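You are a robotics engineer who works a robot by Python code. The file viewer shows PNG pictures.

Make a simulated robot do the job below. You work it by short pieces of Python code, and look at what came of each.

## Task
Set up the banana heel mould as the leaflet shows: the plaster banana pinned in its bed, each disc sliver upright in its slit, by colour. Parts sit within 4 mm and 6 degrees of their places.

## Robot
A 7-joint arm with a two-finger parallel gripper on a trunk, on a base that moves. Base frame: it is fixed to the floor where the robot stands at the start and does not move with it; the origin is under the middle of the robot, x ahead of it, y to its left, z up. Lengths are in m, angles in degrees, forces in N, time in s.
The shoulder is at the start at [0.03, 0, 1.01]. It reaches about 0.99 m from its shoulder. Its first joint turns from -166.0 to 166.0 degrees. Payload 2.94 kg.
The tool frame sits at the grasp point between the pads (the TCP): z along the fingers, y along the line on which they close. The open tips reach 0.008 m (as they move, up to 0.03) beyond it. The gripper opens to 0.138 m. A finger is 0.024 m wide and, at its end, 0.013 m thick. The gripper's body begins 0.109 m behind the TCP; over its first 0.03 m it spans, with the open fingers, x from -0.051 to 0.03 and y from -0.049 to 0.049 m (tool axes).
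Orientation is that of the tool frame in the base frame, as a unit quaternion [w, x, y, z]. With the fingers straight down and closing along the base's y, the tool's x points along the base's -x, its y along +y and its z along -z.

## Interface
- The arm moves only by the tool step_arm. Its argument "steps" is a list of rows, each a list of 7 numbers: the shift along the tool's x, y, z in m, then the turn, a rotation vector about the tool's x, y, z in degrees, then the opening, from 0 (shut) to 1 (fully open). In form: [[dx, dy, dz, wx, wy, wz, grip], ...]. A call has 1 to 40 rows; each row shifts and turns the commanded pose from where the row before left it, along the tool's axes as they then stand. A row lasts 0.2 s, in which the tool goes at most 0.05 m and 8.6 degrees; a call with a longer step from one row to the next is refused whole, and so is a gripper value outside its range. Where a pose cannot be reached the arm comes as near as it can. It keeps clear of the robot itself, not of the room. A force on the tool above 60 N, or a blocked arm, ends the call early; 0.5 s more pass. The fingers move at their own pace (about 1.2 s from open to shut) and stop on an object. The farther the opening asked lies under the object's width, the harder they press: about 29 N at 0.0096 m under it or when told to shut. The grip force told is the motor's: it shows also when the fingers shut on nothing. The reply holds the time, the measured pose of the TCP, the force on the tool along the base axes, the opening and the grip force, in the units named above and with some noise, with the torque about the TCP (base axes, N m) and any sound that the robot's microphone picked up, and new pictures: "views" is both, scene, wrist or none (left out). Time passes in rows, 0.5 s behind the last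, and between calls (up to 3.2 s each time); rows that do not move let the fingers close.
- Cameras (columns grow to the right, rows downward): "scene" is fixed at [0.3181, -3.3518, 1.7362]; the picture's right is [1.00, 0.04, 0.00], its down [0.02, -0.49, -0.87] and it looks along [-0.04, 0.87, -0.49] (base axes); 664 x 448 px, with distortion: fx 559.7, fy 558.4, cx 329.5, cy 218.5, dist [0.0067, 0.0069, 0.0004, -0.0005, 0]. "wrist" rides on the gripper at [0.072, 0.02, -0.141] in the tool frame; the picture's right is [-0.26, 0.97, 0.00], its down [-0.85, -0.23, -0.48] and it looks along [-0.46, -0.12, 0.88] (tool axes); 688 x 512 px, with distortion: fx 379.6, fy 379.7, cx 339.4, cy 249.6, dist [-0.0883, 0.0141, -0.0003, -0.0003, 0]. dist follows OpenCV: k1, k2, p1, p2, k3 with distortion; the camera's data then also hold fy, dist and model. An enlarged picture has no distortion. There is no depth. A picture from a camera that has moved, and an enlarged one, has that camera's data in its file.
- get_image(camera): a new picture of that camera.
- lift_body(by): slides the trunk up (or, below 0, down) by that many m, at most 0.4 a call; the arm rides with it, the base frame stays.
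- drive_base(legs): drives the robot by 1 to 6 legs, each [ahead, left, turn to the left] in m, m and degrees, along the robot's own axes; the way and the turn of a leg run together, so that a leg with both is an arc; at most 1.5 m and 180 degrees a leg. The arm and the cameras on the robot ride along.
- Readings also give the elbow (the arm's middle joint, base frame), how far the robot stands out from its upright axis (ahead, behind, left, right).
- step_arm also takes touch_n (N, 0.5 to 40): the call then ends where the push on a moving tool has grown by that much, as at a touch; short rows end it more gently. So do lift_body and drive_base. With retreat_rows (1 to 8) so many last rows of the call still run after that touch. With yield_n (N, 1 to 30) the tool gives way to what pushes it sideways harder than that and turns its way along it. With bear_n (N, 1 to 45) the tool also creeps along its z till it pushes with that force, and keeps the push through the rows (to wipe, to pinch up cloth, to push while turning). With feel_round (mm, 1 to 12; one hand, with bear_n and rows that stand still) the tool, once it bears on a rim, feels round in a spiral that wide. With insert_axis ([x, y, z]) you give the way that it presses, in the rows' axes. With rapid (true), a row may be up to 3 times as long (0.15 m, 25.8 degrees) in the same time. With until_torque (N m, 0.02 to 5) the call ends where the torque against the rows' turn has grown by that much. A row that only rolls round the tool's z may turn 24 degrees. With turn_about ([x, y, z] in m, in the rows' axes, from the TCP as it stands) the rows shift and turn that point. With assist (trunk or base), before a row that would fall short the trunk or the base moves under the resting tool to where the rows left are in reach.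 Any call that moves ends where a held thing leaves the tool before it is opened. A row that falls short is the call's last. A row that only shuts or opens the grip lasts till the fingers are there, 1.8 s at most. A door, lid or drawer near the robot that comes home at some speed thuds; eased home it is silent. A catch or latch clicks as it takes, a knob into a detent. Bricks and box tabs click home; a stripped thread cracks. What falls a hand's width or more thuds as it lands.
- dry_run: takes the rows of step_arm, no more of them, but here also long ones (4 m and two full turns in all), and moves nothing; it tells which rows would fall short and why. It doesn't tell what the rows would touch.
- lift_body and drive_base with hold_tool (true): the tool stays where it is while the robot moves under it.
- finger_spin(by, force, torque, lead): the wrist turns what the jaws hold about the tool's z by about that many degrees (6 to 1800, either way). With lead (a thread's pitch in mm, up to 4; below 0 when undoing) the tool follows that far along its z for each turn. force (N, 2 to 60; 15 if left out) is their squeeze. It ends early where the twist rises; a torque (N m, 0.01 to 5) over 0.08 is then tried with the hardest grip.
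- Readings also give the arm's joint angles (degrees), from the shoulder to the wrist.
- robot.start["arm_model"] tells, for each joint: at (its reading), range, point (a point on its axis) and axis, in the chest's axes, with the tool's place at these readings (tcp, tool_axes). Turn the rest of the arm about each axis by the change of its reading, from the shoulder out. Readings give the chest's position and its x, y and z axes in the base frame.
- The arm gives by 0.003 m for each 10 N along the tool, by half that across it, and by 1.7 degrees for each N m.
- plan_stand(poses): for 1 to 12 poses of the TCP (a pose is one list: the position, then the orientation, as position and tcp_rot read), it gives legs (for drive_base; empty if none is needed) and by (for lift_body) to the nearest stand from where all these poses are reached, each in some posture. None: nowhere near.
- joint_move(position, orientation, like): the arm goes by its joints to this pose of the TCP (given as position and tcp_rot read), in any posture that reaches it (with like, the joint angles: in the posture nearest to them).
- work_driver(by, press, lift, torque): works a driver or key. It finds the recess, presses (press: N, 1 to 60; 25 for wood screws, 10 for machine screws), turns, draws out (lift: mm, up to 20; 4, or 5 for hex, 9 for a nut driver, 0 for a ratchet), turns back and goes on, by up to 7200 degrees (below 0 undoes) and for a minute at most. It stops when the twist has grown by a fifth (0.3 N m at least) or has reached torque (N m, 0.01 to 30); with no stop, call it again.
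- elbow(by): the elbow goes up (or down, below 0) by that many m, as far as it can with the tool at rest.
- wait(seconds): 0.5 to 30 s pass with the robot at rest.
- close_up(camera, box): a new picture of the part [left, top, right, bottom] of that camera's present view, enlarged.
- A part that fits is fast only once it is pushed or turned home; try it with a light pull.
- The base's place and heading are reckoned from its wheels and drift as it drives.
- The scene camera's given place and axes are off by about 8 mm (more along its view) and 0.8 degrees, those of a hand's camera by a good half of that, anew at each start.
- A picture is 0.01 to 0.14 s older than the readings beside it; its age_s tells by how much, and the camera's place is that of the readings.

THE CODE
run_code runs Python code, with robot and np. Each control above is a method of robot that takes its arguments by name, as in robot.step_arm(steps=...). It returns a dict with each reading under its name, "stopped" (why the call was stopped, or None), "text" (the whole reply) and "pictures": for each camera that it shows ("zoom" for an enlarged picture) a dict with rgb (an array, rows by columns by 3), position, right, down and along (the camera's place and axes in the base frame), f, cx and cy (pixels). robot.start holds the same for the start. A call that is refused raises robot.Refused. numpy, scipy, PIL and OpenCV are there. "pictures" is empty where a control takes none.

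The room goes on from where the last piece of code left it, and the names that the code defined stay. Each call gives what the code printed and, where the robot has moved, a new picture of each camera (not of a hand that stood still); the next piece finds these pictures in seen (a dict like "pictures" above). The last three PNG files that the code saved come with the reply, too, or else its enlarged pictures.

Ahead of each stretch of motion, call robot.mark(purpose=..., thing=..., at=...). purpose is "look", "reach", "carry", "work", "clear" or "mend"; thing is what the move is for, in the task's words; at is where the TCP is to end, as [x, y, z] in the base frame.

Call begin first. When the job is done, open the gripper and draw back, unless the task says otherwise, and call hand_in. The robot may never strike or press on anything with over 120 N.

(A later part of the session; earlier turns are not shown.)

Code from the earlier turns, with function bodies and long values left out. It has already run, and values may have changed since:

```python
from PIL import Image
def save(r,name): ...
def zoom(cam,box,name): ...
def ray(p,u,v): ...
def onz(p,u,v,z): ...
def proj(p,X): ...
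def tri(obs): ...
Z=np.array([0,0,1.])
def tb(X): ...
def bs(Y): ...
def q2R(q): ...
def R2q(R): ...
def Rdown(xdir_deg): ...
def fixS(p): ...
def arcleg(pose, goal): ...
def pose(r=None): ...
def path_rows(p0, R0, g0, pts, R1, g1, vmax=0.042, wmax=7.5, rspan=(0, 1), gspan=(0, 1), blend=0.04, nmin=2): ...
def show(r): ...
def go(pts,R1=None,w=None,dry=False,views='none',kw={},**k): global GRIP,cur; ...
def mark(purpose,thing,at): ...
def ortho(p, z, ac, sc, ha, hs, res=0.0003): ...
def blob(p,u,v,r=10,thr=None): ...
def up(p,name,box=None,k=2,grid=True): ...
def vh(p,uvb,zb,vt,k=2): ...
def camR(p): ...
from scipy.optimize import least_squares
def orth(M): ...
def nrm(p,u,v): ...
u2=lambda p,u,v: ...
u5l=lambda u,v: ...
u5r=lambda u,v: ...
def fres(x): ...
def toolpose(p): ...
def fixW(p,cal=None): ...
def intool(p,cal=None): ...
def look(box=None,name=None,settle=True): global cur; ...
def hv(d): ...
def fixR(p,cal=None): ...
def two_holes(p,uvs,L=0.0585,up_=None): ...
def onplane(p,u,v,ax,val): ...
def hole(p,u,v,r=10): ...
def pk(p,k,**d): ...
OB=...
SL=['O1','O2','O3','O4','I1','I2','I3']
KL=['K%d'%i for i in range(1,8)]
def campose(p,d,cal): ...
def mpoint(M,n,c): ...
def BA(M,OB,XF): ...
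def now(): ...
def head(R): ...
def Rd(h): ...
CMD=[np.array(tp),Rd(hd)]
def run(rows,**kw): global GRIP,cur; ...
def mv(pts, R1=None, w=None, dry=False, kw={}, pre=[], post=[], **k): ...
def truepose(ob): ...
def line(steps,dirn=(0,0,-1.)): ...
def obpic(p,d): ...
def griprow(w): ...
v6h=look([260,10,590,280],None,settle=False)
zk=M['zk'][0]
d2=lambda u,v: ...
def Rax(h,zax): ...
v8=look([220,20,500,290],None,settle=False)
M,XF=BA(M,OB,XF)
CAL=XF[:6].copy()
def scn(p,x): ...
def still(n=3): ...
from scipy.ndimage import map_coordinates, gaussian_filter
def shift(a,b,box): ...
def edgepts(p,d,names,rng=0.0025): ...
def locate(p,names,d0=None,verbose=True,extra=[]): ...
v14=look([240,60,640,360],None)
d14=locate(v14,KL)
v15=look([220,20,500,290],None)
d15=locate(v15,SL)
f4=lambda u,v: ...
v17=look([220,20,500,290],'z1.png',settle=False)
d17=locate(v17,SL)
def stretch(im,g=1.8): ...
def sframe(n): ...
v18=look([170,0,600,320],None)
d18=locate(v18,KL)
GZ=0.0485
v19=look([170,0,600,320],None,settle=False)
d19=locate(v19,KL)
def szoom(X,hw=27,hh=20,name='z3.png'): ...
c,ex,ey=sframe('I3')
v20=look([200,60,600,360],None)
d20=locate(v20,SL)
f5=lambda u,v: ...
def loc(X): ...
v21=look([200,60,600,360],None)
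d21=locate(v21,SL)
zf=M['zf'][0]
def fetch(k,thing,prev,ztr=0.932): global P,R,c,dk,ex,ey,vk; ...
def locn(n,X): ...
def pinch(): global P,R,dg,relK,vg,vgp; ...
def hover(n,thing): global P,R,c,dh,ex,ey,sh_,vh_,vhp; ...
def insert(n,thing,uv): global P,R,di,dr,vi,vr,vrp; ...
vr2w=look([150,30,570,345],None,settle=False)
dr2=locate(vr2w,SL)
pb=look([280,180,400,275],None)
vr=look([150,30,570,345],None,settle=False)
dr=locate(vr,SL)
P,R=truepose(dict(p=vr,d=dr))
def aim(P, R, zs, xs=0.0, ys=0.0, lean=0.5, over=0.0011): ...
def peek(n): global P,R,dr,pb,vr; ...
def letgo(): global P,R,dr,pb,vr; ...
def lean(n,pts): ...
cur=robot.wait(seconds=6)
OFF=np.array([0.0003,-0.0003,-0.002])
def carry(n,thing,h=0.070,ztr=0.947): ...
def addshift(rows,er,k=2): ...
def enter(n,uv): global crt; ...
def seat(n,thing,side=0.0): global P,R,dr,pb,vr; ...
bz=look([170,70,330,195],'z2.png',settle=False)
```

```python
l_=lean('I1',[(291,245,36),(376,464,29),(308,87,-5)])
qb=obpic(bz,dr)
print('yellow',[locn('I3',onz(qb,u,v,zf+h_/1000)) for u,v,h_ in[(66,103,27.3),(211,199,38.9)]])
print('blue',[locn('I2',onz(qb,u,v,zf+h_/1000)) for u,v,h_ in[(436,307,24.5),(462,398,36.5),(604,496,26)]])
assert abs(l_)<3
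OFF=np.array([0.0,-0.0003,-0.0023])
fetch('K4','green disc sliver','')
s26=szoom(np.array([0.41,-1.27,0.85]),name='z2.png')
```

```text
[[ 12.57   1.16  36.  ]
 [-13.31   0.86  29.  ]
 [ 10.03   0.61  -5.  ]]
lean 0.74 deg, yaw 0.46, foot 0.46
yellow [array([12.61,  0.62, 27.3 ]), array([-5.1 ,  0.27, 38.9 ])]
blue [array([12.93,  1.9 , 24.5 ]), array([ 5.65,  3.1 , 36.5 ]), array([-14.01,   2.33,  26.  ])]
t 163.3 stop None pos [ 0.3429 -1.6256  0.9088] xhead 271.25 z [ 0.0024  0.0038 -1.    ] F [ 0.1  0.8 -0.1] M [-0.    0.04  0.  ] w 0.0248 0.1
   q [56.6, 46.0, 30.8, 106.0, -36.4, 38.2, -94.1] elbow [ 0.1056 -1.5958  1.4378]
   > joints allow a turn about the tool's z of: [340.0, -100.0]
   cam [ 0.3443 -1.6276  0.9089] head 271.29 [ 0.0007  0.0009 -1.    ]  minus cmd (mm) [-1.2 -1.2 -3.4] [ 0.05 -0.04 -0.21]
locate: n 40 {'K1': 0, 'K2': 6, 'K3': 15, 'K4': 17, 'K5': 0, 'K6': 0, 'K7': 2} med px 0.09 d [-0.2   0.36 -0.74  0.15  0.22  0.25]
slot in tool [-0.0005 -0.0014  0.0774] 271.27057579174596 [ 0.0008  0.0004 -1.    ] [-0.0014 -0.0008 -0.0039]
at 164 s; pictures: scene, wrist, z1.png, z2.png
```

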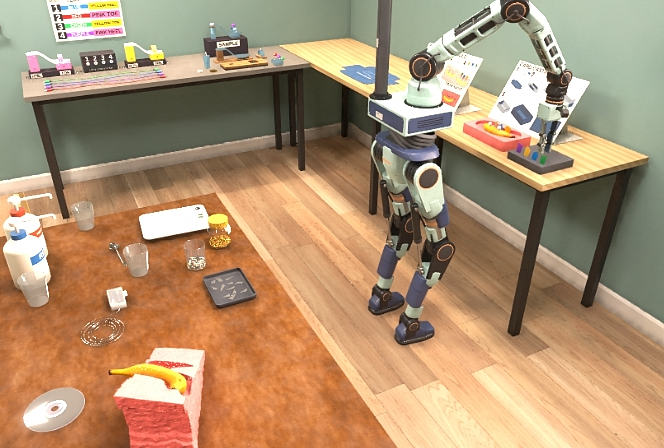

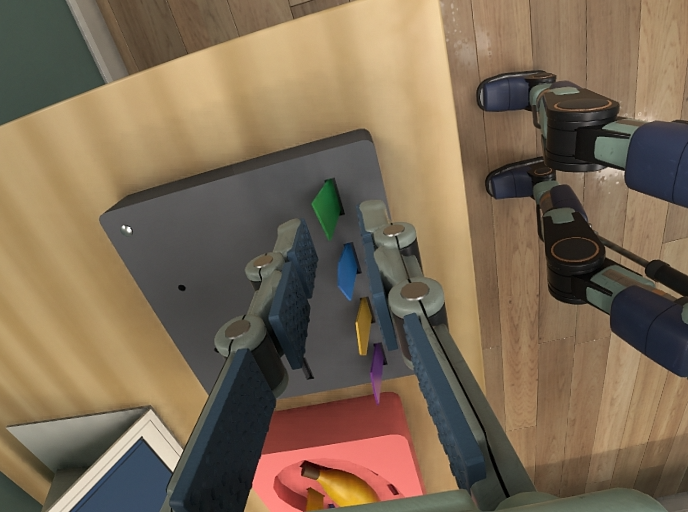

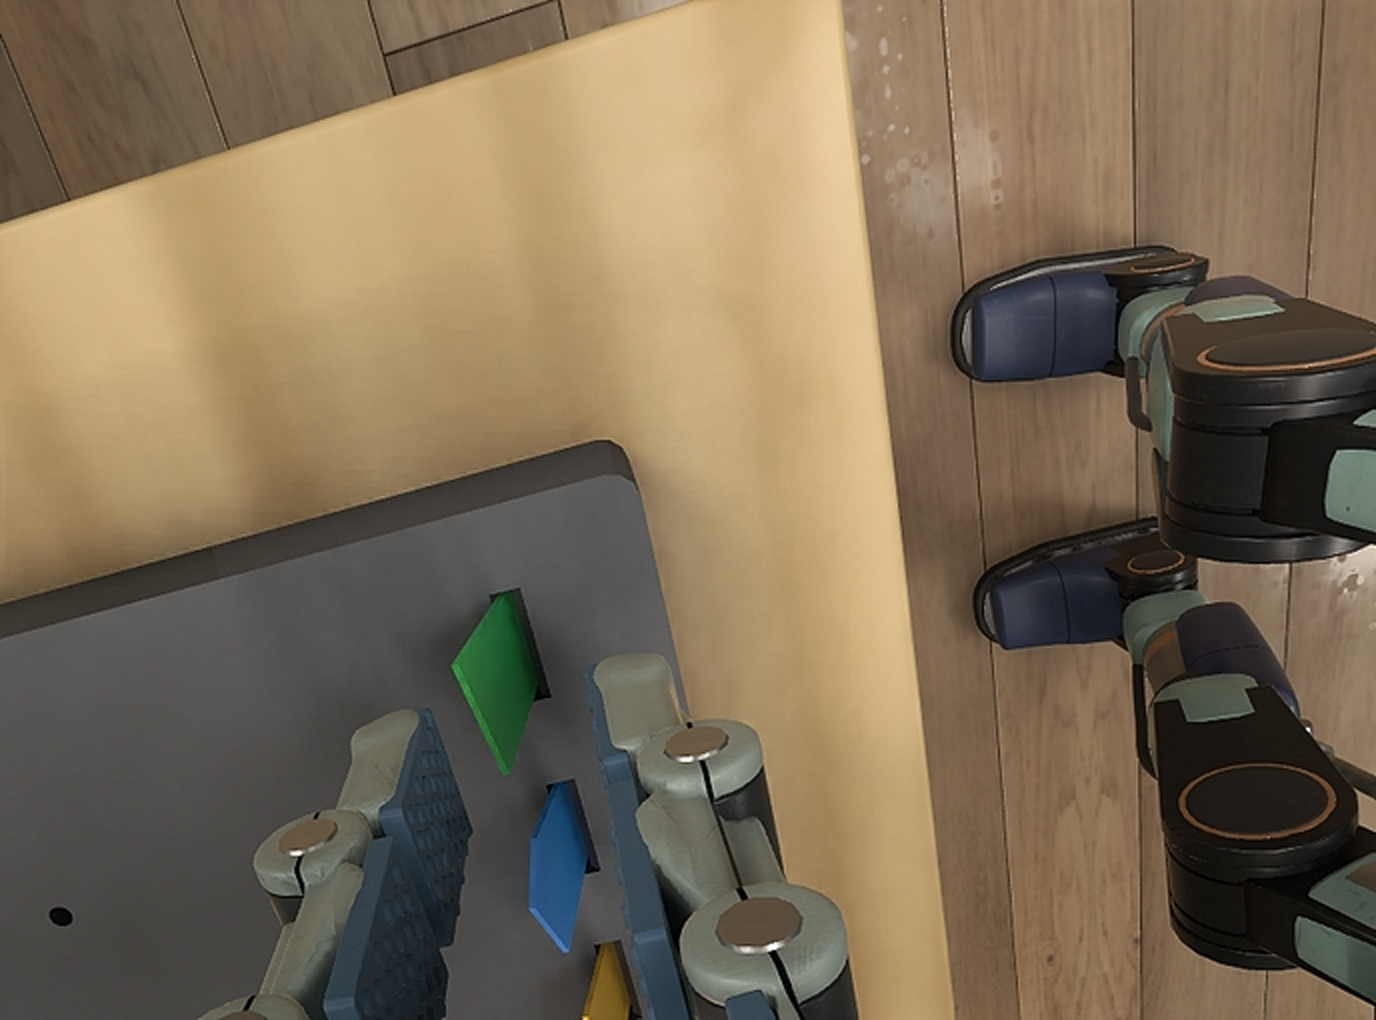

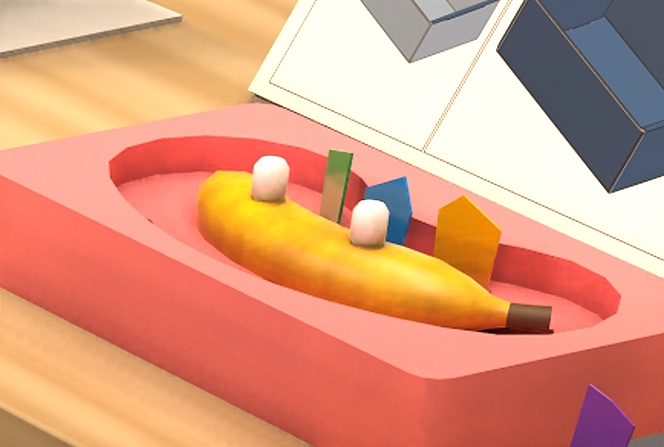

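```python
an0=np.radians(1.3)
def linepts(Ln):
    a0,an,z,s0,s1=Ln['x'][0],Ln['x'][1],Ln['x'][2],*Ln['s'];sm_=(s0+s1)/2
    return np.array([a0-(s0-sm_)*np.tan(an),s0,z]),np.array([a0-(s1-sm_)*np.tan(an),s1,z])
def lineedges(p,d,Ln,rng):
    q=obpic(p,d);A,B=linepts(Ln);im=gaussian_filter(p['rgb'].astype(float),(0.7,0.7,0));H_,W_=im.shape[:2];out=[]
    if (q['position'][0]-Ln['x'][0])*Ln['out']>-0.006: return out
    for f_ in np.linspace(0,1,30):
        X=A+(B-A)*f_;dep=(X-q['position'])@q['along']
        if dep<0.08: continue
        u,u1,u2_=proj(q,[X,X+(B-A)*0.01,X+[0.001*Ln['out'],0,0]]);t=(u1-u)/np.linalg.norm(u1-u);nn=np.array([t[1],-t[0]])
        if nn@(u2_-u)<0: nn=-nn
        r_=rng*p['f']/dep+4;ss=np.arange(r_,-r_,-0.25);pts=u+ss[:,None]*nn
        if pts.min()<1 or pts[:,0].max()>W_-2 or pts[:,1].max()>H_-2: continue
        col=np.stack([map_coordinates(im[...,c_],[pts[:,1],pts[:,0]],order=1) for c_ in range(3)],1);o_=col[:5].mean(0);i_=col[-5:].mean(0)
        if not(o_[1]>1.25*o_[2] and 1.08*o_[1]<o_[0]<1.4*o_[1]): continue
        if Ln['k']=='M' and not(i_[0]>1.6*i_[1] and i_[0]>170 and abs(i_[1]-i_[2])<22): continue
        if Ln['k']=='K' and not(i_.max()-i_.min()<9 and 55<i_[0]<125): continue
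        v=col@(o_-i_);v=(v-i_@(o_-i_))/((o_-i_)@(o_-i_));j=np.argmax(v<0.5)
        if j<6 or j>len(v)-7 or v[j-6]<0.8 or v[j+6]>0.2: continue
        s0=ss[j-1]+(ss[j]-ss[j-1])*(v[j-1]-0.5)/(v[j-1]-v[j]);out.append(nrm(p,*(u+s0*nn)))
    return out
def ldist(c_,Rc,A,B,U):
    a_=(A-c_)@Rc;b_=(B-c_)@Rc;a_=a_[...,:2]/a_[...,2:];b_=b_[...,:2]/b_[...,2:];t=b_-a_;t=t/np.linalg.norm(t,axis=-1,keepdims=True)
    return (U-a_)[...,0]*t[...,1]-(U-a_)[...,1]*t[...,0]
q=obpic(v15,d15);print(onz(q,*d2(985,510),zf+.0152),onz(q,*d2(115,780),zf+.0152))
q=obpic(v14,d14);print(onz(q,*d2(1160,450),zk),onz(q,*d2(130,400),zk))
def mk(k,out,X,s): return dict(k=k,out=out,s=s,x=np.array([X[0]+(X[1]-np.mean(s))*np.tan(an0),an0,X[2]]))
q=obpic(v15,d15);LINES=[mk('M',-1,onz(q,*d2(985,510),zf+.0152),(-1.15,-1.40)),mk('M',1,onz(q,*d2(115,780),zf+.0152),(-1.15,-1.40))]
q=obpic(v14,d14);LINES+=[mk('K',-1,onz(q,*d2(1160,450),zk),(-1.475,-1.645)),mk('K',1,onz(q,*d2(130,400),zk),(-1.475,-1.645))]
VW={'M':[(v8,OB[-1]['d']),(v15,d15),(v17,d17),(v20,d20),(v21,d21),(vi,di),(vr2w,dr2),(vr,dr)],'K':[(v14,d14),(v18,d18),(v19,d19),(v6h,OB[5]['d']),(vg,dg)]}
for Ln in LINES:
    D=[(campose(p,d,CAL),np.array(lineedges(p,d,Ln,0.003)),p['f']) for p,d in VW[Ln['k']]];D=[x for x in D if len(x[1])];z_=Ln['x'][2]
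    def res(x):
        A,B=linepts(dict(Ln,x=x));return np.r_[np.concatenate([ldist(*cp,A,B,U)*f_ for cp,U,f_ in D]),(x[2]-z_)/0.001]
    s=least_squares(res,Ln['x'],x_scale=0.001,loss='soft_l1');Ln['x']=s.x;print(Ln['k'],s.x[0],np.degrees(s.x[1]),s.x[2],[len(x[1]) for x in D],np.std(s.fun))
def locate(p,names,d0=None,verbose=True):
    d=np.zeros(6) if d0 is None else d0.copy();kind='K' if names[0][0]=='K' else 'M'
    for rng in(0.003,0.001,0.0007):
        E=edgepts(p,d,names,rng);A=[mpoint(M,e[0],e[1]) for e in E];B=[mpoint(M,e[0],e[2]) for e in E];U=[e[3] for e in E];wt=[1.0]*len(E);nl=[]
        for Ln in LINES:
            if Ln['k']==kind:
                uu=lineedges(p,d,Ln,rng);a_,b_=linepts(Ln);A+=[a_]*len(uu);B+=[b_]*len(uu);U+=uu;wt+=[0.6]*len(uu);nl.append(len(uu))
        A,B,U,wt=map(np.array,(A,B,U,wt))
        s=least_squares(lambda d:np.r_[ldist(*campose(p,d,CAL),A,B,U)*p['f']/0.6*wt,d[:3]/0.0015,d[3:]/0.0012],d,x_scale=0.001,loss='soft_l1' if rng>0.002 else 'cauchy',f_scale=1.5);d=s.x
    if verbose: print('locate:',{n:sum(e[0]==n for e in E) for n in names},nl,'med px %.2f'%(np.median(abs(s.fun[:-6]))*0.6),'d',(d*1000).round(2))
    return d
dk=locate(vk,KL);P,R=truepose(dict(p=vk,d=dk));print(R.T@(c-P))
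```

```text
[ 0.3353 -1.3048  0.8446] [ 0.4957 -1.2932  0.8446]
[ 0.314  -1.5583  0.8309] [ 0.4955 -1.6118  0.8309]
M 0.33491109344501646 1.2264789818063881 0.8456173707099897 [20, 21, 15, 22, 15, 20, 20, 5] 0.19400660511982765
M 0.4947058415579655 1.1603964405705418 0.845527490450102 [11, 10, 1, 23, 20, 10, 8, 9] 0.2847885905430904
K 0.3141934692701029 1.2482629414299016 0.8311641179136827 [27, 18, 18, 21, 24] 0.1396192989834213
K 0.4943661656940354 1.1029839628552918 0.8304822516708552 [3, 11, 6, 2, 11] 0.30109016839490854
locate: {'K1': 0, 'K2': 6, 'K3': 15, 'K4': 17, 'K5': 0, 'K6': 0, 'K7': 2} [5, 0] med px 0.09 d [-0.19  0.38 -0.78  0.17  0.22  0.29]
[-0.0005 -0.0014  0.0773]
at 164 s; pictures: none, as the robot has not moved
```

```python
GZ=0.049
OFF=np.array([-0.0005,-0.0003,-0.0025])
pinch();hover('O4','green disc sliver');print('hand lean',np.degrees(-R[:,2]@ey))
```

```text
t 165.7 stop None pos [ 0.3445 -1.6258  0.8796] xhead 271.25 z [ 0.0024  0.0038 -1.    ] F [ 0.3 -0.4 -0.5] M [0.   0.   0.01] w 0.0012 24.1
   q [54.6, 49.3, 28.4, 105.2, -38.3, 35.3, -92.5] elbow [ 0.1196 -1.6004  1.4201]
   > joints allow a turn about the tool's z of: [340.0, -100.0]
   cam [ 0.3455 -1.6255  0.8798] head 271.31 [ 0.0024 -0.0003 -1.    ]  minus cmd (mm) [-1.4  0.3 -4.1] [-0.01 -0.14 -0.19]
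locate: {'K1': 0, 'K2': 0, 'K3': 0, 'K4': 7, 'K5': 0, 'K6': 0, 'K7': 24} [18, 0] med px 0.12 d [ 0.29 -0.6  -0.91  0.06 -0.13  0.2 ]
slot in tool [0.0006 0.0004 0.048 ] 271.3208513346735 [ 0.0026 -0.0002 -1.    ] [-0.0011 -0.0002 -0.005 ]
t 169.4 stop None pos [ 0.3802 -1.3361  0.8969] xhead 295.11 z [-0.0071 -0.0012 -1.    ] F [-0.4 -0.1  0.1] M [0.02 0.04 0.01] w 0.0012 24.3
   q [23.5, 45.8, 33.8, 112.2, -43.1, 35.8, -74.9] elbow [ 0.1976 -1.464   1.4375]
   > joints allow a turn about the tool's z of: [330.0, -110.0]
   cam [ 0.3816 -1.3368  0.8992] head 295.08 [-0.008  -0.0007 -1.    ]  minus cmd (mm) [ 0.3 -0.3 -1.7] [ 0.34 -0.17 -0.07]
locate: {'O1': 0, 'O2': 0, 'O3': 0, 'O4': 14, 'I1': 18, 'I2': 16, 'I3': 17} [13, 0] med px 0.11 d [-0.8  -0.   -1.44 -0.16  0.02 -0.3 ]
slit in tool [0.0001 0.0006 0.0686] -0.09587133167861595 [-0.0086 -0.001  -1.    ] [-0.0006 -0.0005 -0.003 ]
hand lean 0.4705696325598055
at 170 s; pictures: scene, wrist, z1.png, z2.png
```

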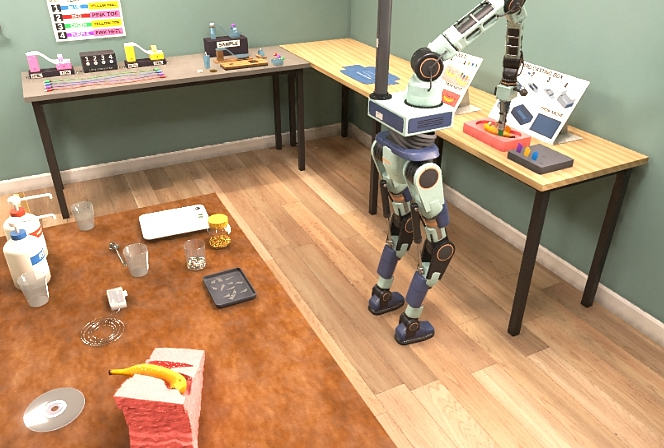

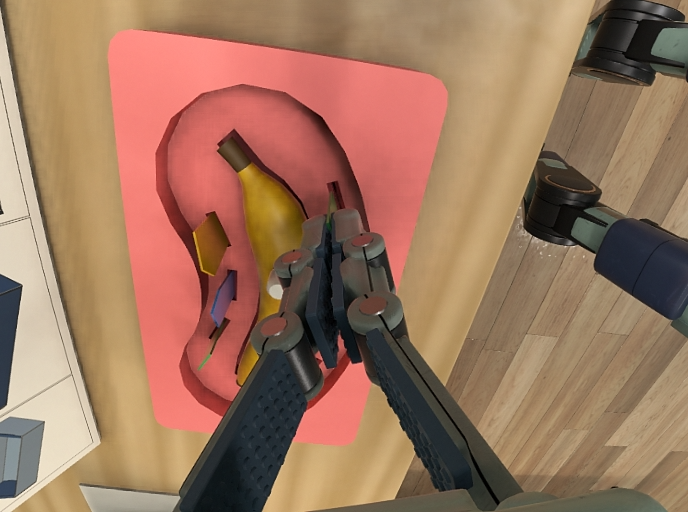

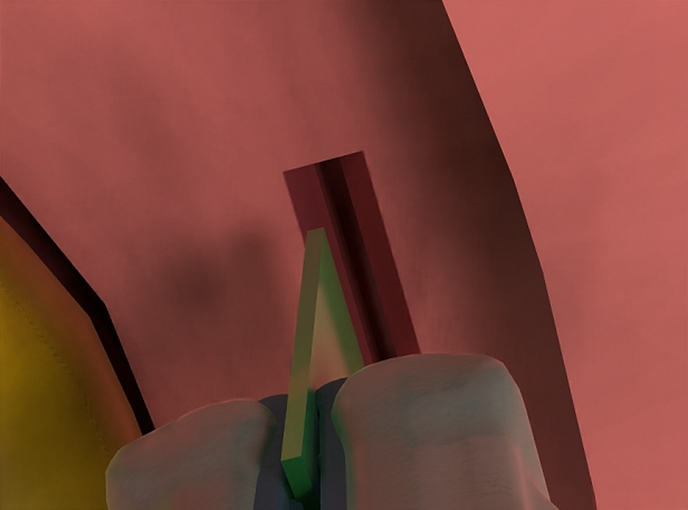

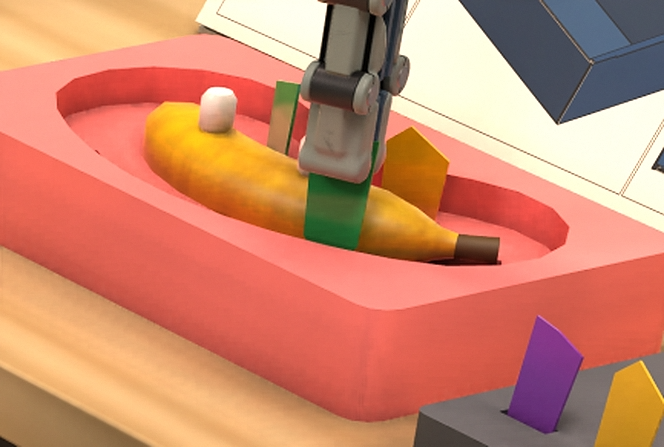

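```python
def seat(n,thing,side=0.0):
    global vr,dr,pb,P,R
    need=P[2]-c[2]-relK[2]+0.0003+0.0003
    run(addshift(line([need*0.45,need*0.35,need*0.2]),ey*side,1)+still(3))
    peek(n);ft=locn(n,P+R@crt);F=tb(cur['mean force']);togo=P[2]-c[2]-relK[2]+0.0003
    print('foot',ft,'side force %.2f up %.2f'%(F@ey,F[2]),'to go',togo)
    if not(abs(togo)<0.0007 and ft[1]>0.36 and F@ey>-2.5): print('NOT RELEASED');return
    release(thing)
def release(thing):
    global vr,dr,pb,P,R
    mark('clear',thing,P+[0,0,0.05])
    run([griprow(0.013)])
    vr=look([150,30,570,345],None,settle=False);dr=locate(vr,SL);P,R=truepose(dict(p=vr,d=dr))
    pb=look([280,180,400,275],None,settle=False);Image.fromarray(stretch(pb['rgb'],1.4)).save('z1.png')
def place(n,thing,uv):
    enter(n,uv)
    ft=locn(n,P+R@crt)[1];Fs=tb(cur['mean force'])@ey
    side=(0.8-ft)/1000 if (ft<0.42 and Fs>-0.7) else (-0.0004 if Fs<-2.2 else 0.0)
    print('side',side);seat(n,thing,side)
place('O4','green disc sliver',(316,230))
```

```text
foot in tool [0.0008 0.     0.0566] foot [ 0.74  0.69 11.96]
t 171.8 stop None pos [ 0.3784 -1.3351  0.8786] xhead 295.00 z [-0.0071 -0.0012 -1.    ] F [ 0.  -0.1  0.3] M [-0.02 -0.03 -0.03] w 0.0012 24.3
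   q [22.6, 48.2, 32.6, 111.9, -45.9, 34.1, -72.6] elbow [ 0.2069 -1.4632  1.4271]
   > mean force: [-0.18, -0.02, 0.34]
   > joints allow a turn about the tool's z of: [330.0, -110.0]
   cam [ 0.381  -1.3366  0.8788] head 295.04 [-0.0075 -0.0026 -1.    ]  minus cmd (mm) [-0.2 -0.9 -3.2] [ 0.24 -0.2  -0.11]
locate: {'O1': 0, 'O2': 1, 'O3': 0, 'O4': 4, 'I1': 7, 'I2': 16, 'I3': 17} [12, 0] med px 0.08 d [-1.12  0.43  0.11  0.05  0.   -0.22]
slit in tool [0.001  0.0004 0.0496] hand lean 0.45
foot [-0.22  0.32 -7.02] side force -0.12 to go 0.0018747714382075075
side 0.00048
t 173.1 stop None pos [ 0.3779 -1.3358  0.8773] xhead 295.00 z [-0.0073 -0.0068 -0.9999] F [-0.3 -1.6  3.5] M [-0.05  0.02  0.02] w 0.0012 24.5
   q [22.2, 48.4, 32.4, 111.7, -46.0, 34.3, -72.3] elbow [ 0.2091 -1.4608  1.4299]
   > mean force: [0.53, -1.47, 2.63]
   > joints allow a turn about the tool's z of: [330.0, -120.0]
   cam [ 0.3805 -1.3366  0.8777] head 295.06 [-0.0091 -0.0073 -0.9999]  minus cmd (mm) [-1.1 -1.1 -2.1] [-0.03 -0.11 -0.09]
locate: {'O1': 0, 'O2': 0, 'O3': 0, 'O4': 5, 'I1': 5, 'I2': 16, 'I3': 17} [12, 0] med px 0.09 d [-0.33  0.68  0.25  0.36 -0.07 -0.03]
slit in tool [0.0009 0.0007 0.0486] hand lean 0.64
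foot [-0.12  0.57 -8.  ] side force -0.88 up 2.63 to go 0.000892467681244553
NOT RELEASED
at 173 s; pictures: scene, wrist, z1.png
```

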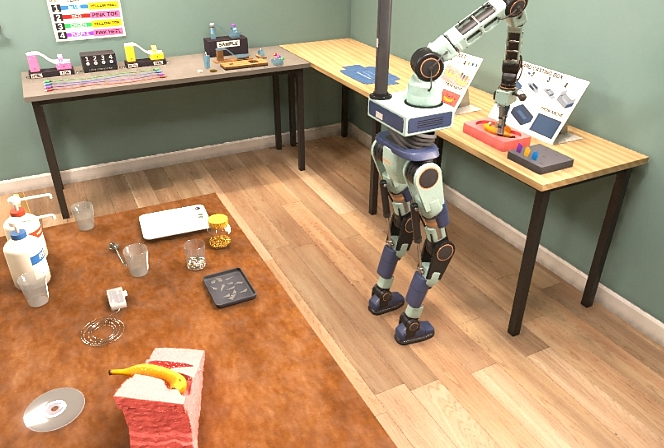

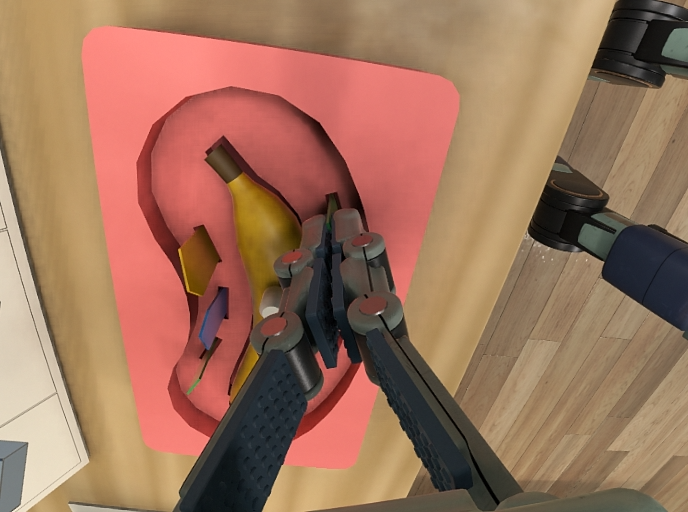

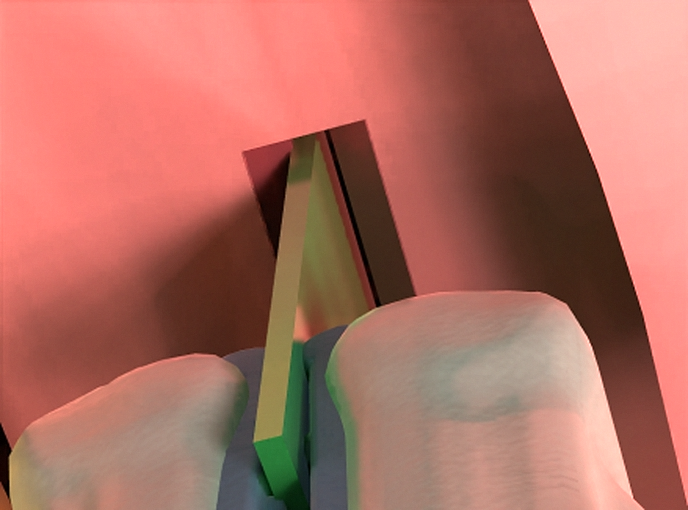

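```python
release('green disc sliver')
```

```text
t 173.8 stop None pos [ 0.3792 -1.3349  0.8757] xhead 295.00 z [-0.0073 -0.0068 -0.9999] F [-0.  -0.2 -0.8] M [ 0.04 -0.    0.01] w 0.0127 0.0
   q [22.1, 48.6, 32.3, 111.5, -46.1, 34.3, -72.3] elbow [ 0.2091 -1.4606  1.4259]
   > mean force: [0.17, -0.69, 1.09]
   > joints allow a turn about the tool's z of: [330.0, -120.0]
   cam [ 0.3806 -1.3361  0.878 ] head 295.06 [-0.0083 -0.0058 -0.9999]  minus cmd (mm) [-1.  -0.5 -1.8] [ 0.05 -0.15 -0.09]
locate: {'O1': 0, 'O2': 15, 'O3': 16, 'O4': 8, 'I1': 4, 'I2': 16, 'I3': 17} [10, 0] med px 0.16 d [ 0.12  0.11 -1.06 -0.13 -0.51  0.49]
at 174 s; pictures: scene, wrist, z1.png
```

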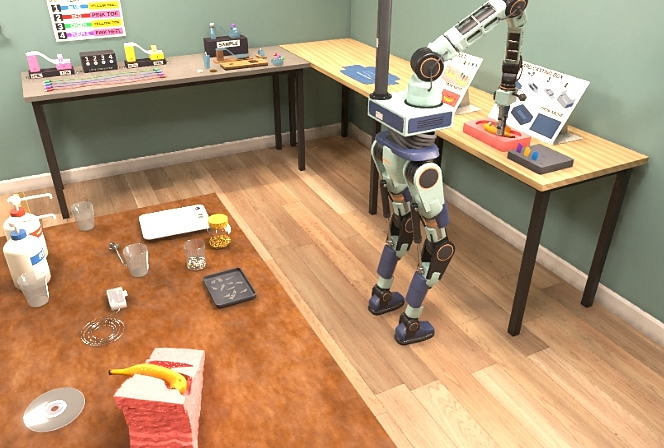

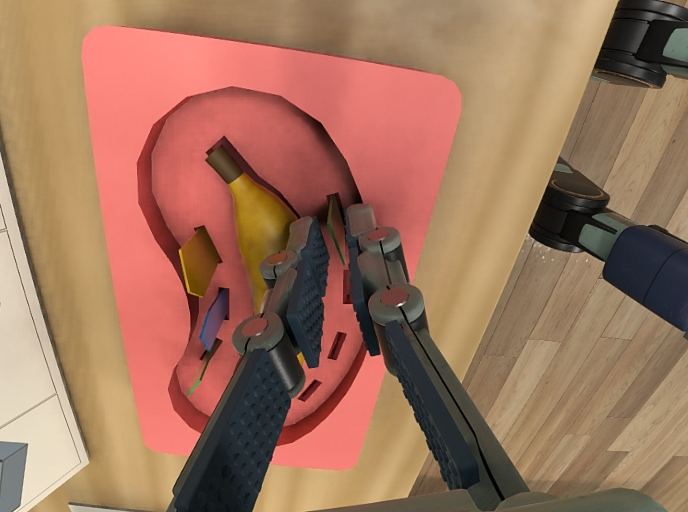

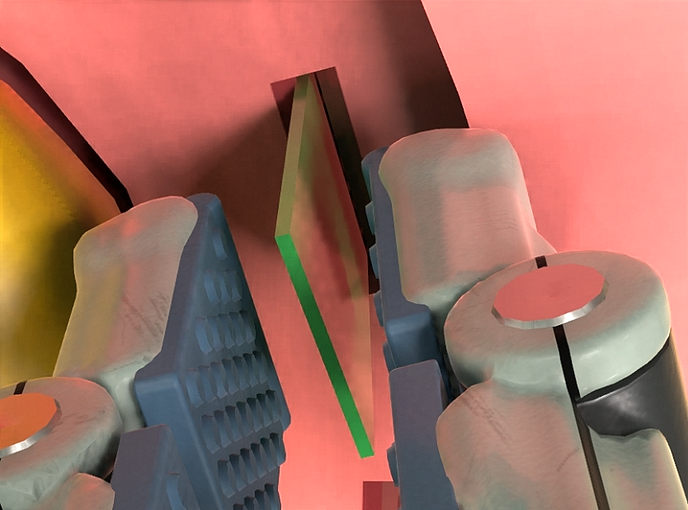

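```python
l_=lean('O4',[(284,236,36),(367,456,29),(303,76,-5)])
assert abs(l_)<3
OFF=np.array([-0.0008,-0.0005,-0.0035])
fetch('K1','purple disc sliver','')
s26=szoom(np.array([0.41,-1.27,0.85]),name='z2.png')
```

```text
[[ 12.23   1.19  36.  ]
 [-13.57   0.99  29.  ]
 [ 10.21   0.43  -5.  ]]
lean 1.05 deg, yaw 0.16, foot 0.31
t 176.2 stop None pos [ 0.3421 -1.4933  0.9104] xhead 271.51 z [ 0.0007  0.0027 -1.    ] F [ 0.4 -1.1 -0.1] M [ 0.04  0.   -0.01] w 0.0253 0.0
   q [42.3, 40.4, 29.9, 117.3, -37.5, 32.0, -75.9] elbow [ 0.1373 -1.5314  1.4666]
   > joints allow a turn about the tool's z of: [330.0, -120.0]
   cam [ 0.3434 -1.4942  0.9114] head 271.63 [-0.0007  0.0024 -1.    ]  minus cmd (mm) [ 0.  -0.2 -2.1] [0.14 0.04 0.13]
locate: {'K1': 17, 'K2': 16, 'K3': 15, 'K4': 0, 'K5': 28, 'K6': 28, 'K7': 28} [21, 0] med px 0.21 d [-0.06 -0.49 -1.03 -0.19  0.62  0.56]
slot in tool [0.     0.0005 0.0794] 271.6651007163864 [-0.0013  0.0014 -1.    ] [-0.0002 -0.0006 -0.0031]
at 177 s; pictures: scene, wrist, z1.png, z2.png
```

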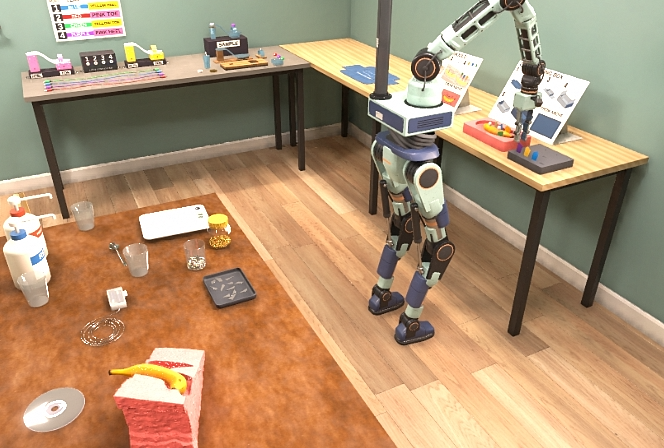

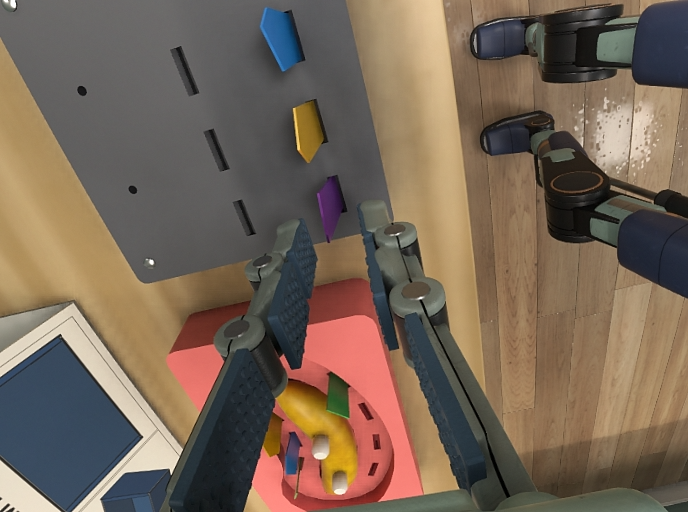

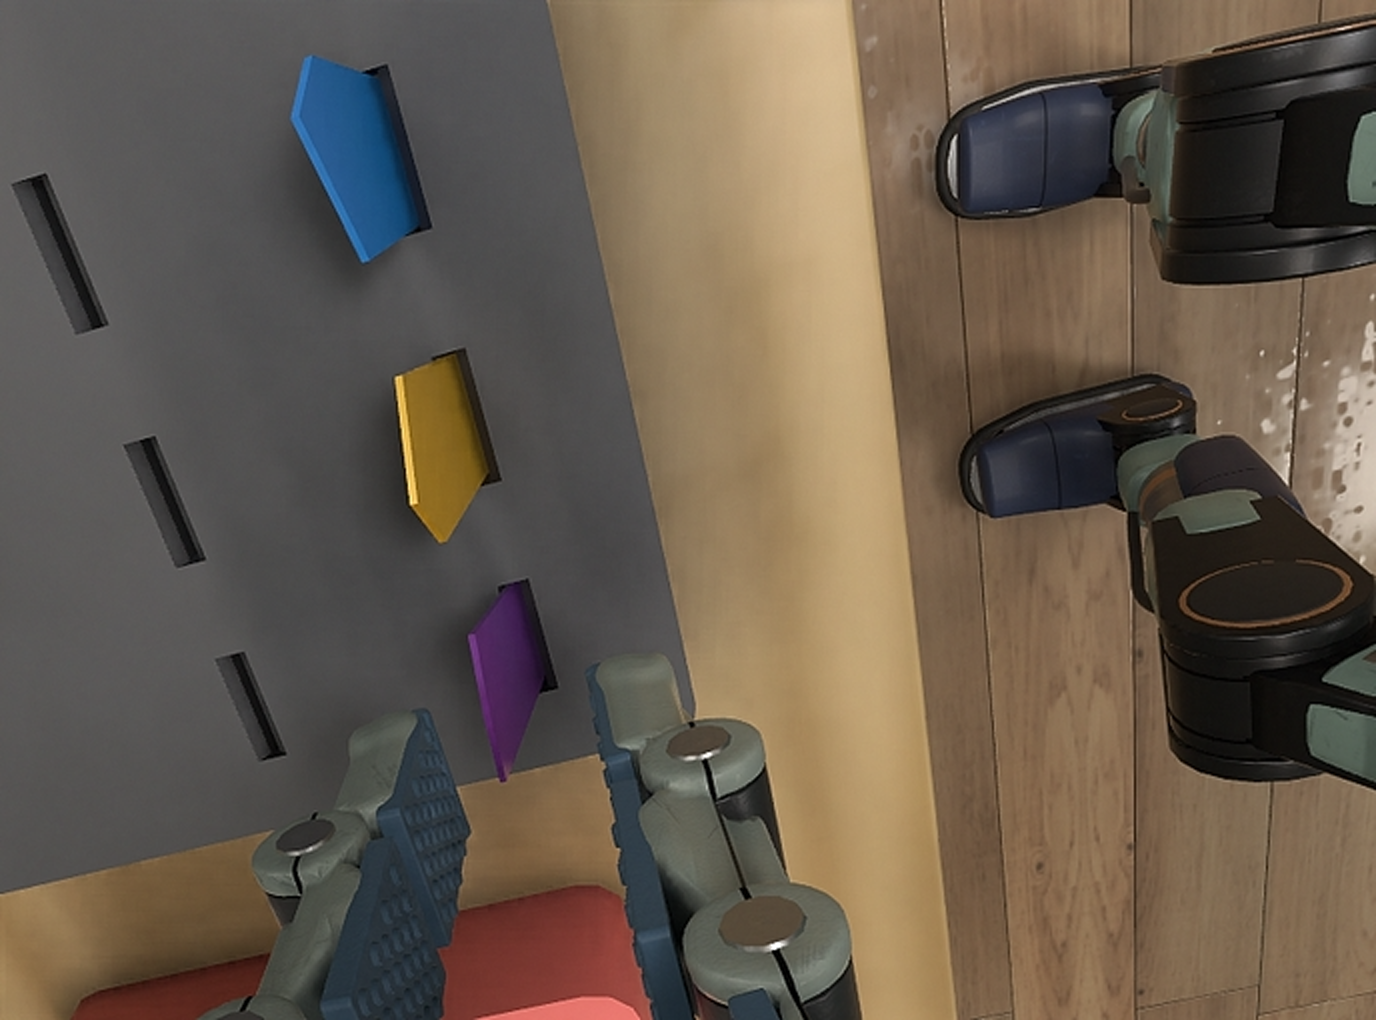

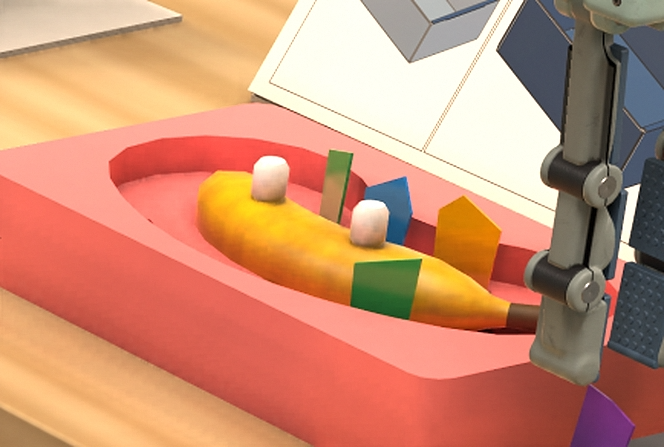

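```python
OFF=np.array([-0.0008,-0.0004,-0.003])
pinch();hover('O3','purple disc sliver');print('hand lean',np.degrees(-R[:,2]@ey))
```

```text
t 178.9 stop None pos [ 0.3414 -1.4944  0.878 ] xhead 271.41 z [ 0.0007  0.0027 -1.    ] F [0.5 0.4 0.3] M [-0.02  0.01  0.01] w 0.0014 24.4
   q [39.5, 44.1, 26.2, 116.9, -40.5, 28.2, -73.4] elbow [ 0.1552 -1.5298  1.4501]
   > joints allow a turn about the tool's z of: [330.0, -120.0]
   cam [ 0.3422 -1.495   0.8798] head 271.50 [-0.0006  0.0014 -1.    ]  minus cmd (mm) [-0.6 -1.1 -3.2] [ 0.08  0.03 -0.  ]
locate: {'K1': 5, 'K2': 15, 'K3': 15, 'K4': 0, 'K5': 28, 'K6': 28, 'K7': 5} [21, 0] med px 0.20 d [-0.16  0.11 -0.9  -0.13  0.78  2.23]
slot in tool [-0.0003 -0.0006  0.0479] 271.6275947856676 [-0.0014  0.0012 -1.    ] [-0.0007 -0.0009 -0.0041]
t 181.9 stop None pos [ 0.3679 -1.2915  0.8976] xhead 279.30 z [-0.0084  0.0015 -1.    ] F [ 0.1 -0.4  0.4] M [-0.   -0.01  0.02] w 0.0014 24.7
   q [15.8, 44.2, 31.0, 113.5, -40.0, 33.8, -55.5] elbow [ 0.1993 -1.4289  1.4462]
   > joints allow a turn about the tool's z of: [310.0, -140.0]
   cam [ 0.3674 -1.2932  0.898 ] head 279.30 [-0.0077 -0.0001 -1.    ]  minus cmd (mm) [-0.6 -0.8 -3.3] [ 0.25 -0.23 -0.03]
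locate: {'O1': 0, 'O2': 0, 'O3': 14, 'O4': 15, 'I1': 19, 'I2': 14, 'I3': 17} [17, 3] med px 0.07 d [ 0.31  0.31 -0.11  0.33 -0.13  0.67]
slit in tool [-0.0001  0.0013  0.0686] 0.03103026909272444 [-0.0077 -0.0001 -1.    ] [-0.0004 -0.0005 -0.0034]
hand lean 0.43399991981268576
at 182 s; pictures: scene, wrist, z1.png, z2.png
```

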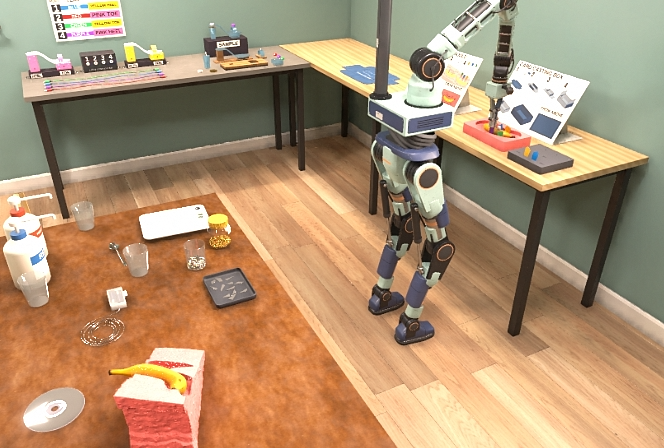

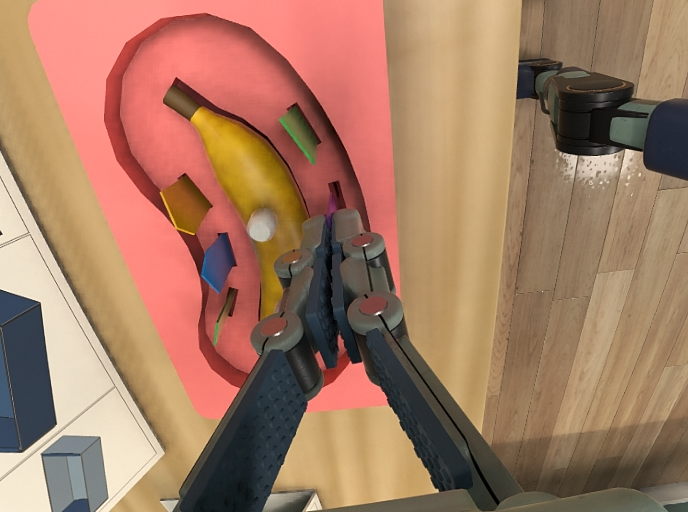

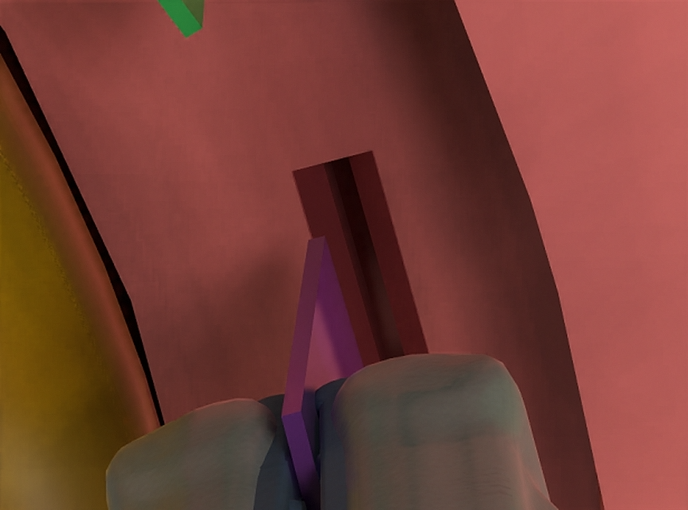

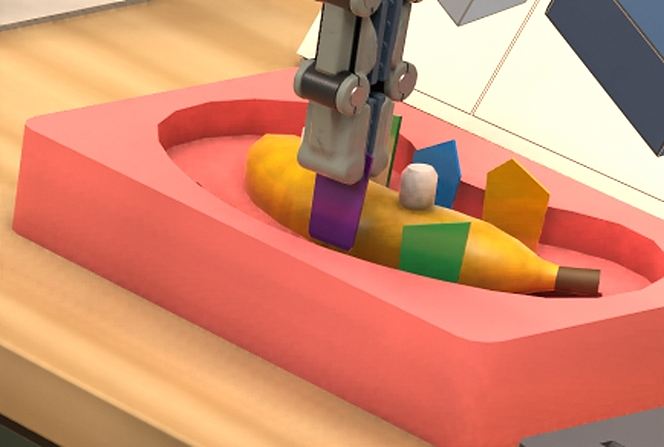

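```python
def enter(n,uv):
    global crt
    crt=onplane(intool(vhp),*uv,2,relK[2]+0.0086)-[0.0103,0,0];b=P+R@crt;print('foot in tool',crt,'foot',locn(n,b))
    er=(c+ey*0.0011-b)*[1,1,0];assert np.linalg.norm(er)<0.003
    need=P[2]-c[2]-relK[2]+0.0003-0.002
    run(addshift(line([(need-0.009)/3]*3+[0.003,0.0025,0.002,0.0015]),er)+still(2),touch_n=9)
    assert cur['stopped'] is None
    peek(n);print('foot',locn(n,P+R@crt),'side force %.2f'%(tb(cur['mean force'])@ey),'to go',P[2]-c[2]-relK[2]+0.0003)
relK[2]+=0.0005
place('O3','purple disc sliver',(316,238))
```

```text
foot in tool [ 0.     -0.0002  0.057 ] foot [ 0.11  1.55 11.59]
t 184.4 stop None pos [ 0.3657 -1.2922  0.8786] xhead 279.41 z [-0.01    0.0003 -0.9999] F [-0.3 -0.1  0.2] M [-0.02 -0.01  0.01] w 0.0014 24.3
   q [14.3, 46.3, 29.0, 113.3, -41.7, 31.6, -54.1] elbow [ 0.21   -1.4223  1.4359]
   > mean force: [-0.12, 0.42, -0.16]
   > joints allow a turn about the tool's z of: [310.0, -140.0]
   cam [ 0.3671 -1.2914  0.88  ] head 279.39 [-0.0084 -0.0006 -1.    ]  minus cmd (mm) [-0.4  1.  -2.9] [ 0.22 -0.19  0.06]
locate: {'O1': 2, 'O2': 0, 'O3': 9, 'O4': 15, 'I1': 19, 'I2': 14, 'I3': 17} [15, 0] med px 0.09 d [-0.49 -1.45 -0.61  0.5   0.04 -0.36]
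slit in tool [0.0001 0.0004 0.05  ] hand lean 0.48
foot [-0.11  0.55 -7.03] side force 0.17 to go 0.0018716568434161262
side 0.0
t 185.7 stop None pos [ 0.3651 -1.2924  0.8774] xhead 279.41 z [-0.01    0.0003 -0.9999] F [-0.4  0.1 -0.4] M [-0.02 -0.05  0.  ] w 0.0014 24.6
   q [14.1, 46.5, 28.8, 113.3, -41.8, 31.4, -53.9] elbow [ 0.2108 -1.4206  1.4368]
   > mean force: [-0.09, 0.28, -0.19]
   > joints allow a turn about the tool's z of: [310.0, -140.0]
   cam [ 0.3665 -1.293   0.8767] head 279.45 [-0.0101 -0.0002 -0.9999]  minus cmd (mm) [-1.1 -0.6 -4. ] [ 0.24 -0.09  0.12]
locate: {'O1': 1, 'O2': 0, 'O3': 4, 'O4': 15, 'I1': 17, 'I2': 14, 'I3': 17} [15, 0] med px 0.09 d [ 0.11  0.17  0.61  0.38 -0.15 -1.45]
slit in tool [0.0002 0.0003 0.048 ] hand lean 0.56
foot [-0.2   0.41 -9.08] side force 0.10 up -0.19 to go -0.00018590595035920977
t 186.3 stop None pos [ 0.365  -1.2923  0.8774] xhead 279.41 z [-0.0114 -0.0081 -0.9999] F [-0.6 -0.2  0.2] M [ 0.02 -0.   -0.01] w 0.0129 0.0
   q [13.6, 46.6, 28.6, 113.0, -41.8, 31.9, -53.7] elbow [ 0.2104 -1.4201  1.4352]
   > mean force: [-0.14, 0.17, -0.14]
   > joints allow a turn about the tool's z of: [310.0, -140.0]
   cam [ 0.367  -1.2929  0.8764] head 279.38 [-0.0116 -0.008  -0.9999]  minus cmd (mm) [-0.5 -0.5 -4.3] [-0.2   0.    0.05]
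locate: {'O1': 13, 'O2': 17, 'O3': 8, 'O4': 15, 'I1': 18, 'I2': 14, 'I3': 17} [10, 0] med px 0.13 d [-0.6   0.12  0.86  0.34  0.11  0.43]
at 186 s; pictures: scene, wrist, z1.png
```

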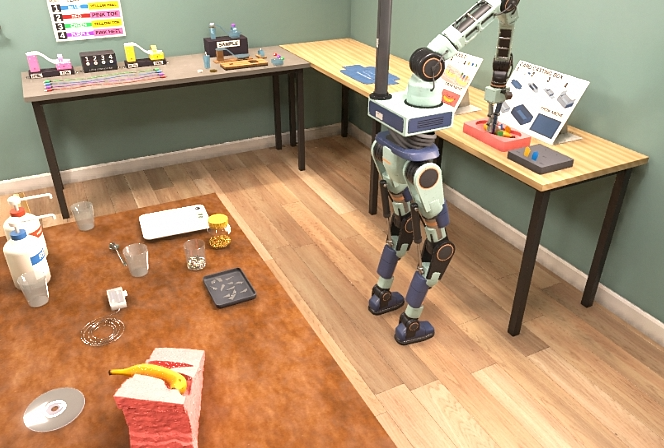

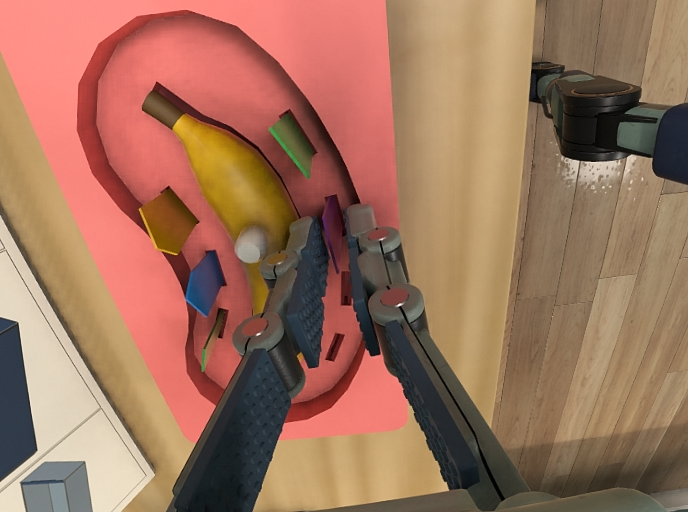

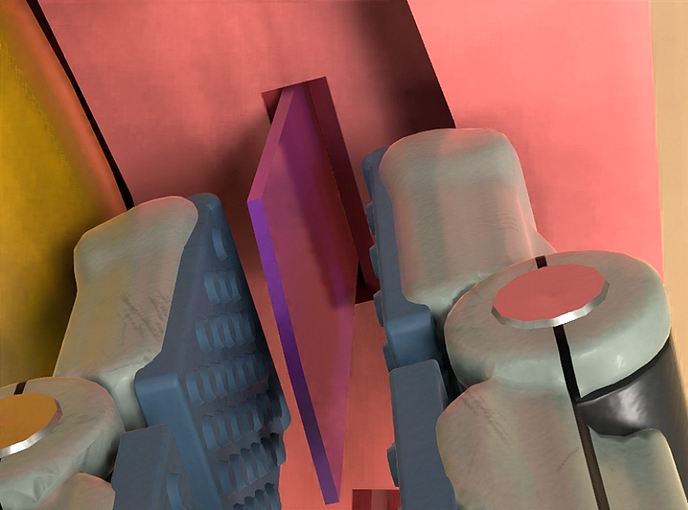

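```python
l_=lean('O3',[(255,200,29.5),(332,503,37),(289,88,-5)])
print(R.T@(c-P))
```

```text
[[ 13.65   2.5   29.5 ]
 [-12.13   2.94  37.  ]
 [ 10.03   0.95  -5.  ]]
lean 2.60 deg, yaw -0.22, foot 0.76
[-0.0001  0.      0.0479]
at 186 s; pictures: none, as the robot has not moved
```

```python
OFF=np.array([-0.0006,-0.0006,-0.0038]);GZ=0.0494
fetch('K2','yellow disc sliver','')
s26=szoom(np.array([0.41,-1.27,0.85]),name='z3.png')
col=vk['rgb'][tuple(proj(obpic(vk,dk),c+ey*0.004+Z*0.018)[0][::-1].astype(int))];print(col);assert col[0]>col[1]>2*col[2]
OFF=np.array([-0.0008,-0.0004,-0.0033])
pinch();hover('O2','yellow disc sliver');print('hand lean',np.degrees(-R[:,2]@ey))
```

```text
t 189.2 stop None pos [ 0.3413 -1.5392  0.9093] xhead 271.41 z [ 0.0007  0.0027 -1.    ] F [-0.4  0.3  0.4] M [ 0.   -0.06 -0.01] w 0.0276 0.1
   q [48.4, 41.8, 30.9, 114.7, -37.8, 33.7, -81.6] elbow [ 0.1236 -1.5545  1.4609]
   > joints allow a turn about the tool's z of: [340.0, -110.0]
   cam [ 0.342  -1.5374  0.9107] head 271.26 [-0.0006  0.0026 -1.    ]  minus cmd (mm) [-2.3  0.7 -3.1] [ 0.15  0.03 -0.24]
locate: {'K1': 28, 'K2': 15, 'K3': 15, 'K4': 28, 'K5': 0, 'K6': 28, 'K7': 28} [19, 0] med px 0.21 d [ 0.26 -1.81 -0.97 -0.04  0.04  1.17]
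slot in tool [-0.0002 -0.0013  0.0788] 271.3018319596092 [-0.0003  0.0021 -1.    ] [-0.0019 -0.001  -0.004 ]
[109  82  24]
t 191.8 stop None pos [ 0.3419 -1.5365  0.8802] xhead 271.41 z [ 0.0007  0.0027 -1.    ] F [-0.1 -0.8 -0.3] M [-0.01 -0.02  0.02] w 0.0015 24.5
   q [45.7, 45.3, 27.8, 114.0, -40.3, 30.5, -79.3] elbow [ 0.14   -1.5604  1.4382]
   > joints allow a turn about the tool's z of: [340.0, -110.0]
   cam [ 0.3439 -1.5373  0.8813] head 271.23 [ 0.0029  0.0027 -1.    ]  minus cmd (mm) [-1.6  0.4 -3. ] [ 0.16 -0.16 -0.27]
locate: {'K1': 1, 'K2': 8, 'K3': 14, 'K4': 28, 'K5': 26, 'K6': 28, 'K7': 28} [28, 0] med px 0.21 d [-0.28 -0.89 -1.02 -0.21  0.31  0.83]
slot in tool [0.0006 0.0001 0.0493] 271.27524752214356 [ 0.0025  0.0025 -1.    ] [-0.0019 -0.0005 -0.0041]
t 195.4 stop None pos [ 0.3637 -1.2469  0.8973] xhead 263.43 z [-0.0081  0.0026 -1.    ] F [-0.1  0.6  0.1] M [ 0.   -0.01  0.  ] w 0.0015 24.4
   q [7.4, 44.0, 28.1, 111.7, -35.8, 33.7, -37.5] elbow [ 0.201  -1.3913  1.445 ]
   > joints allow a turn about the tool's z of: [290.0, -160.0]
   cam [ 0.3647 -1.2467  0.8989] head 263.34 [-0.0086 -0.0003 -1.    ]  minus cmd (mm) [-2.3 -0.4 -2.7] [ 0.1  -0.17  0.01]
locate: {'O1': 0, 'O2': 14, 'O3': 18, 'O4': 14, 'I1': 15, 'I2': 4, 'I3': 13} [0, 5] med px 0.07 d [ 0.71 -0.49 -0.49  0.13 -0.17  0.64]
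slit in tool [-0.0006 -0.0001  0.0692] 0.06742425148434084 [-0.0092 -0.0003 -1.    ] [-0.0017 -0.0008 -0.0031]
hand lean 0.5218685021734616
at 196 s; pictures: scene, wrist, z3.png, z1.png, z2.png
```

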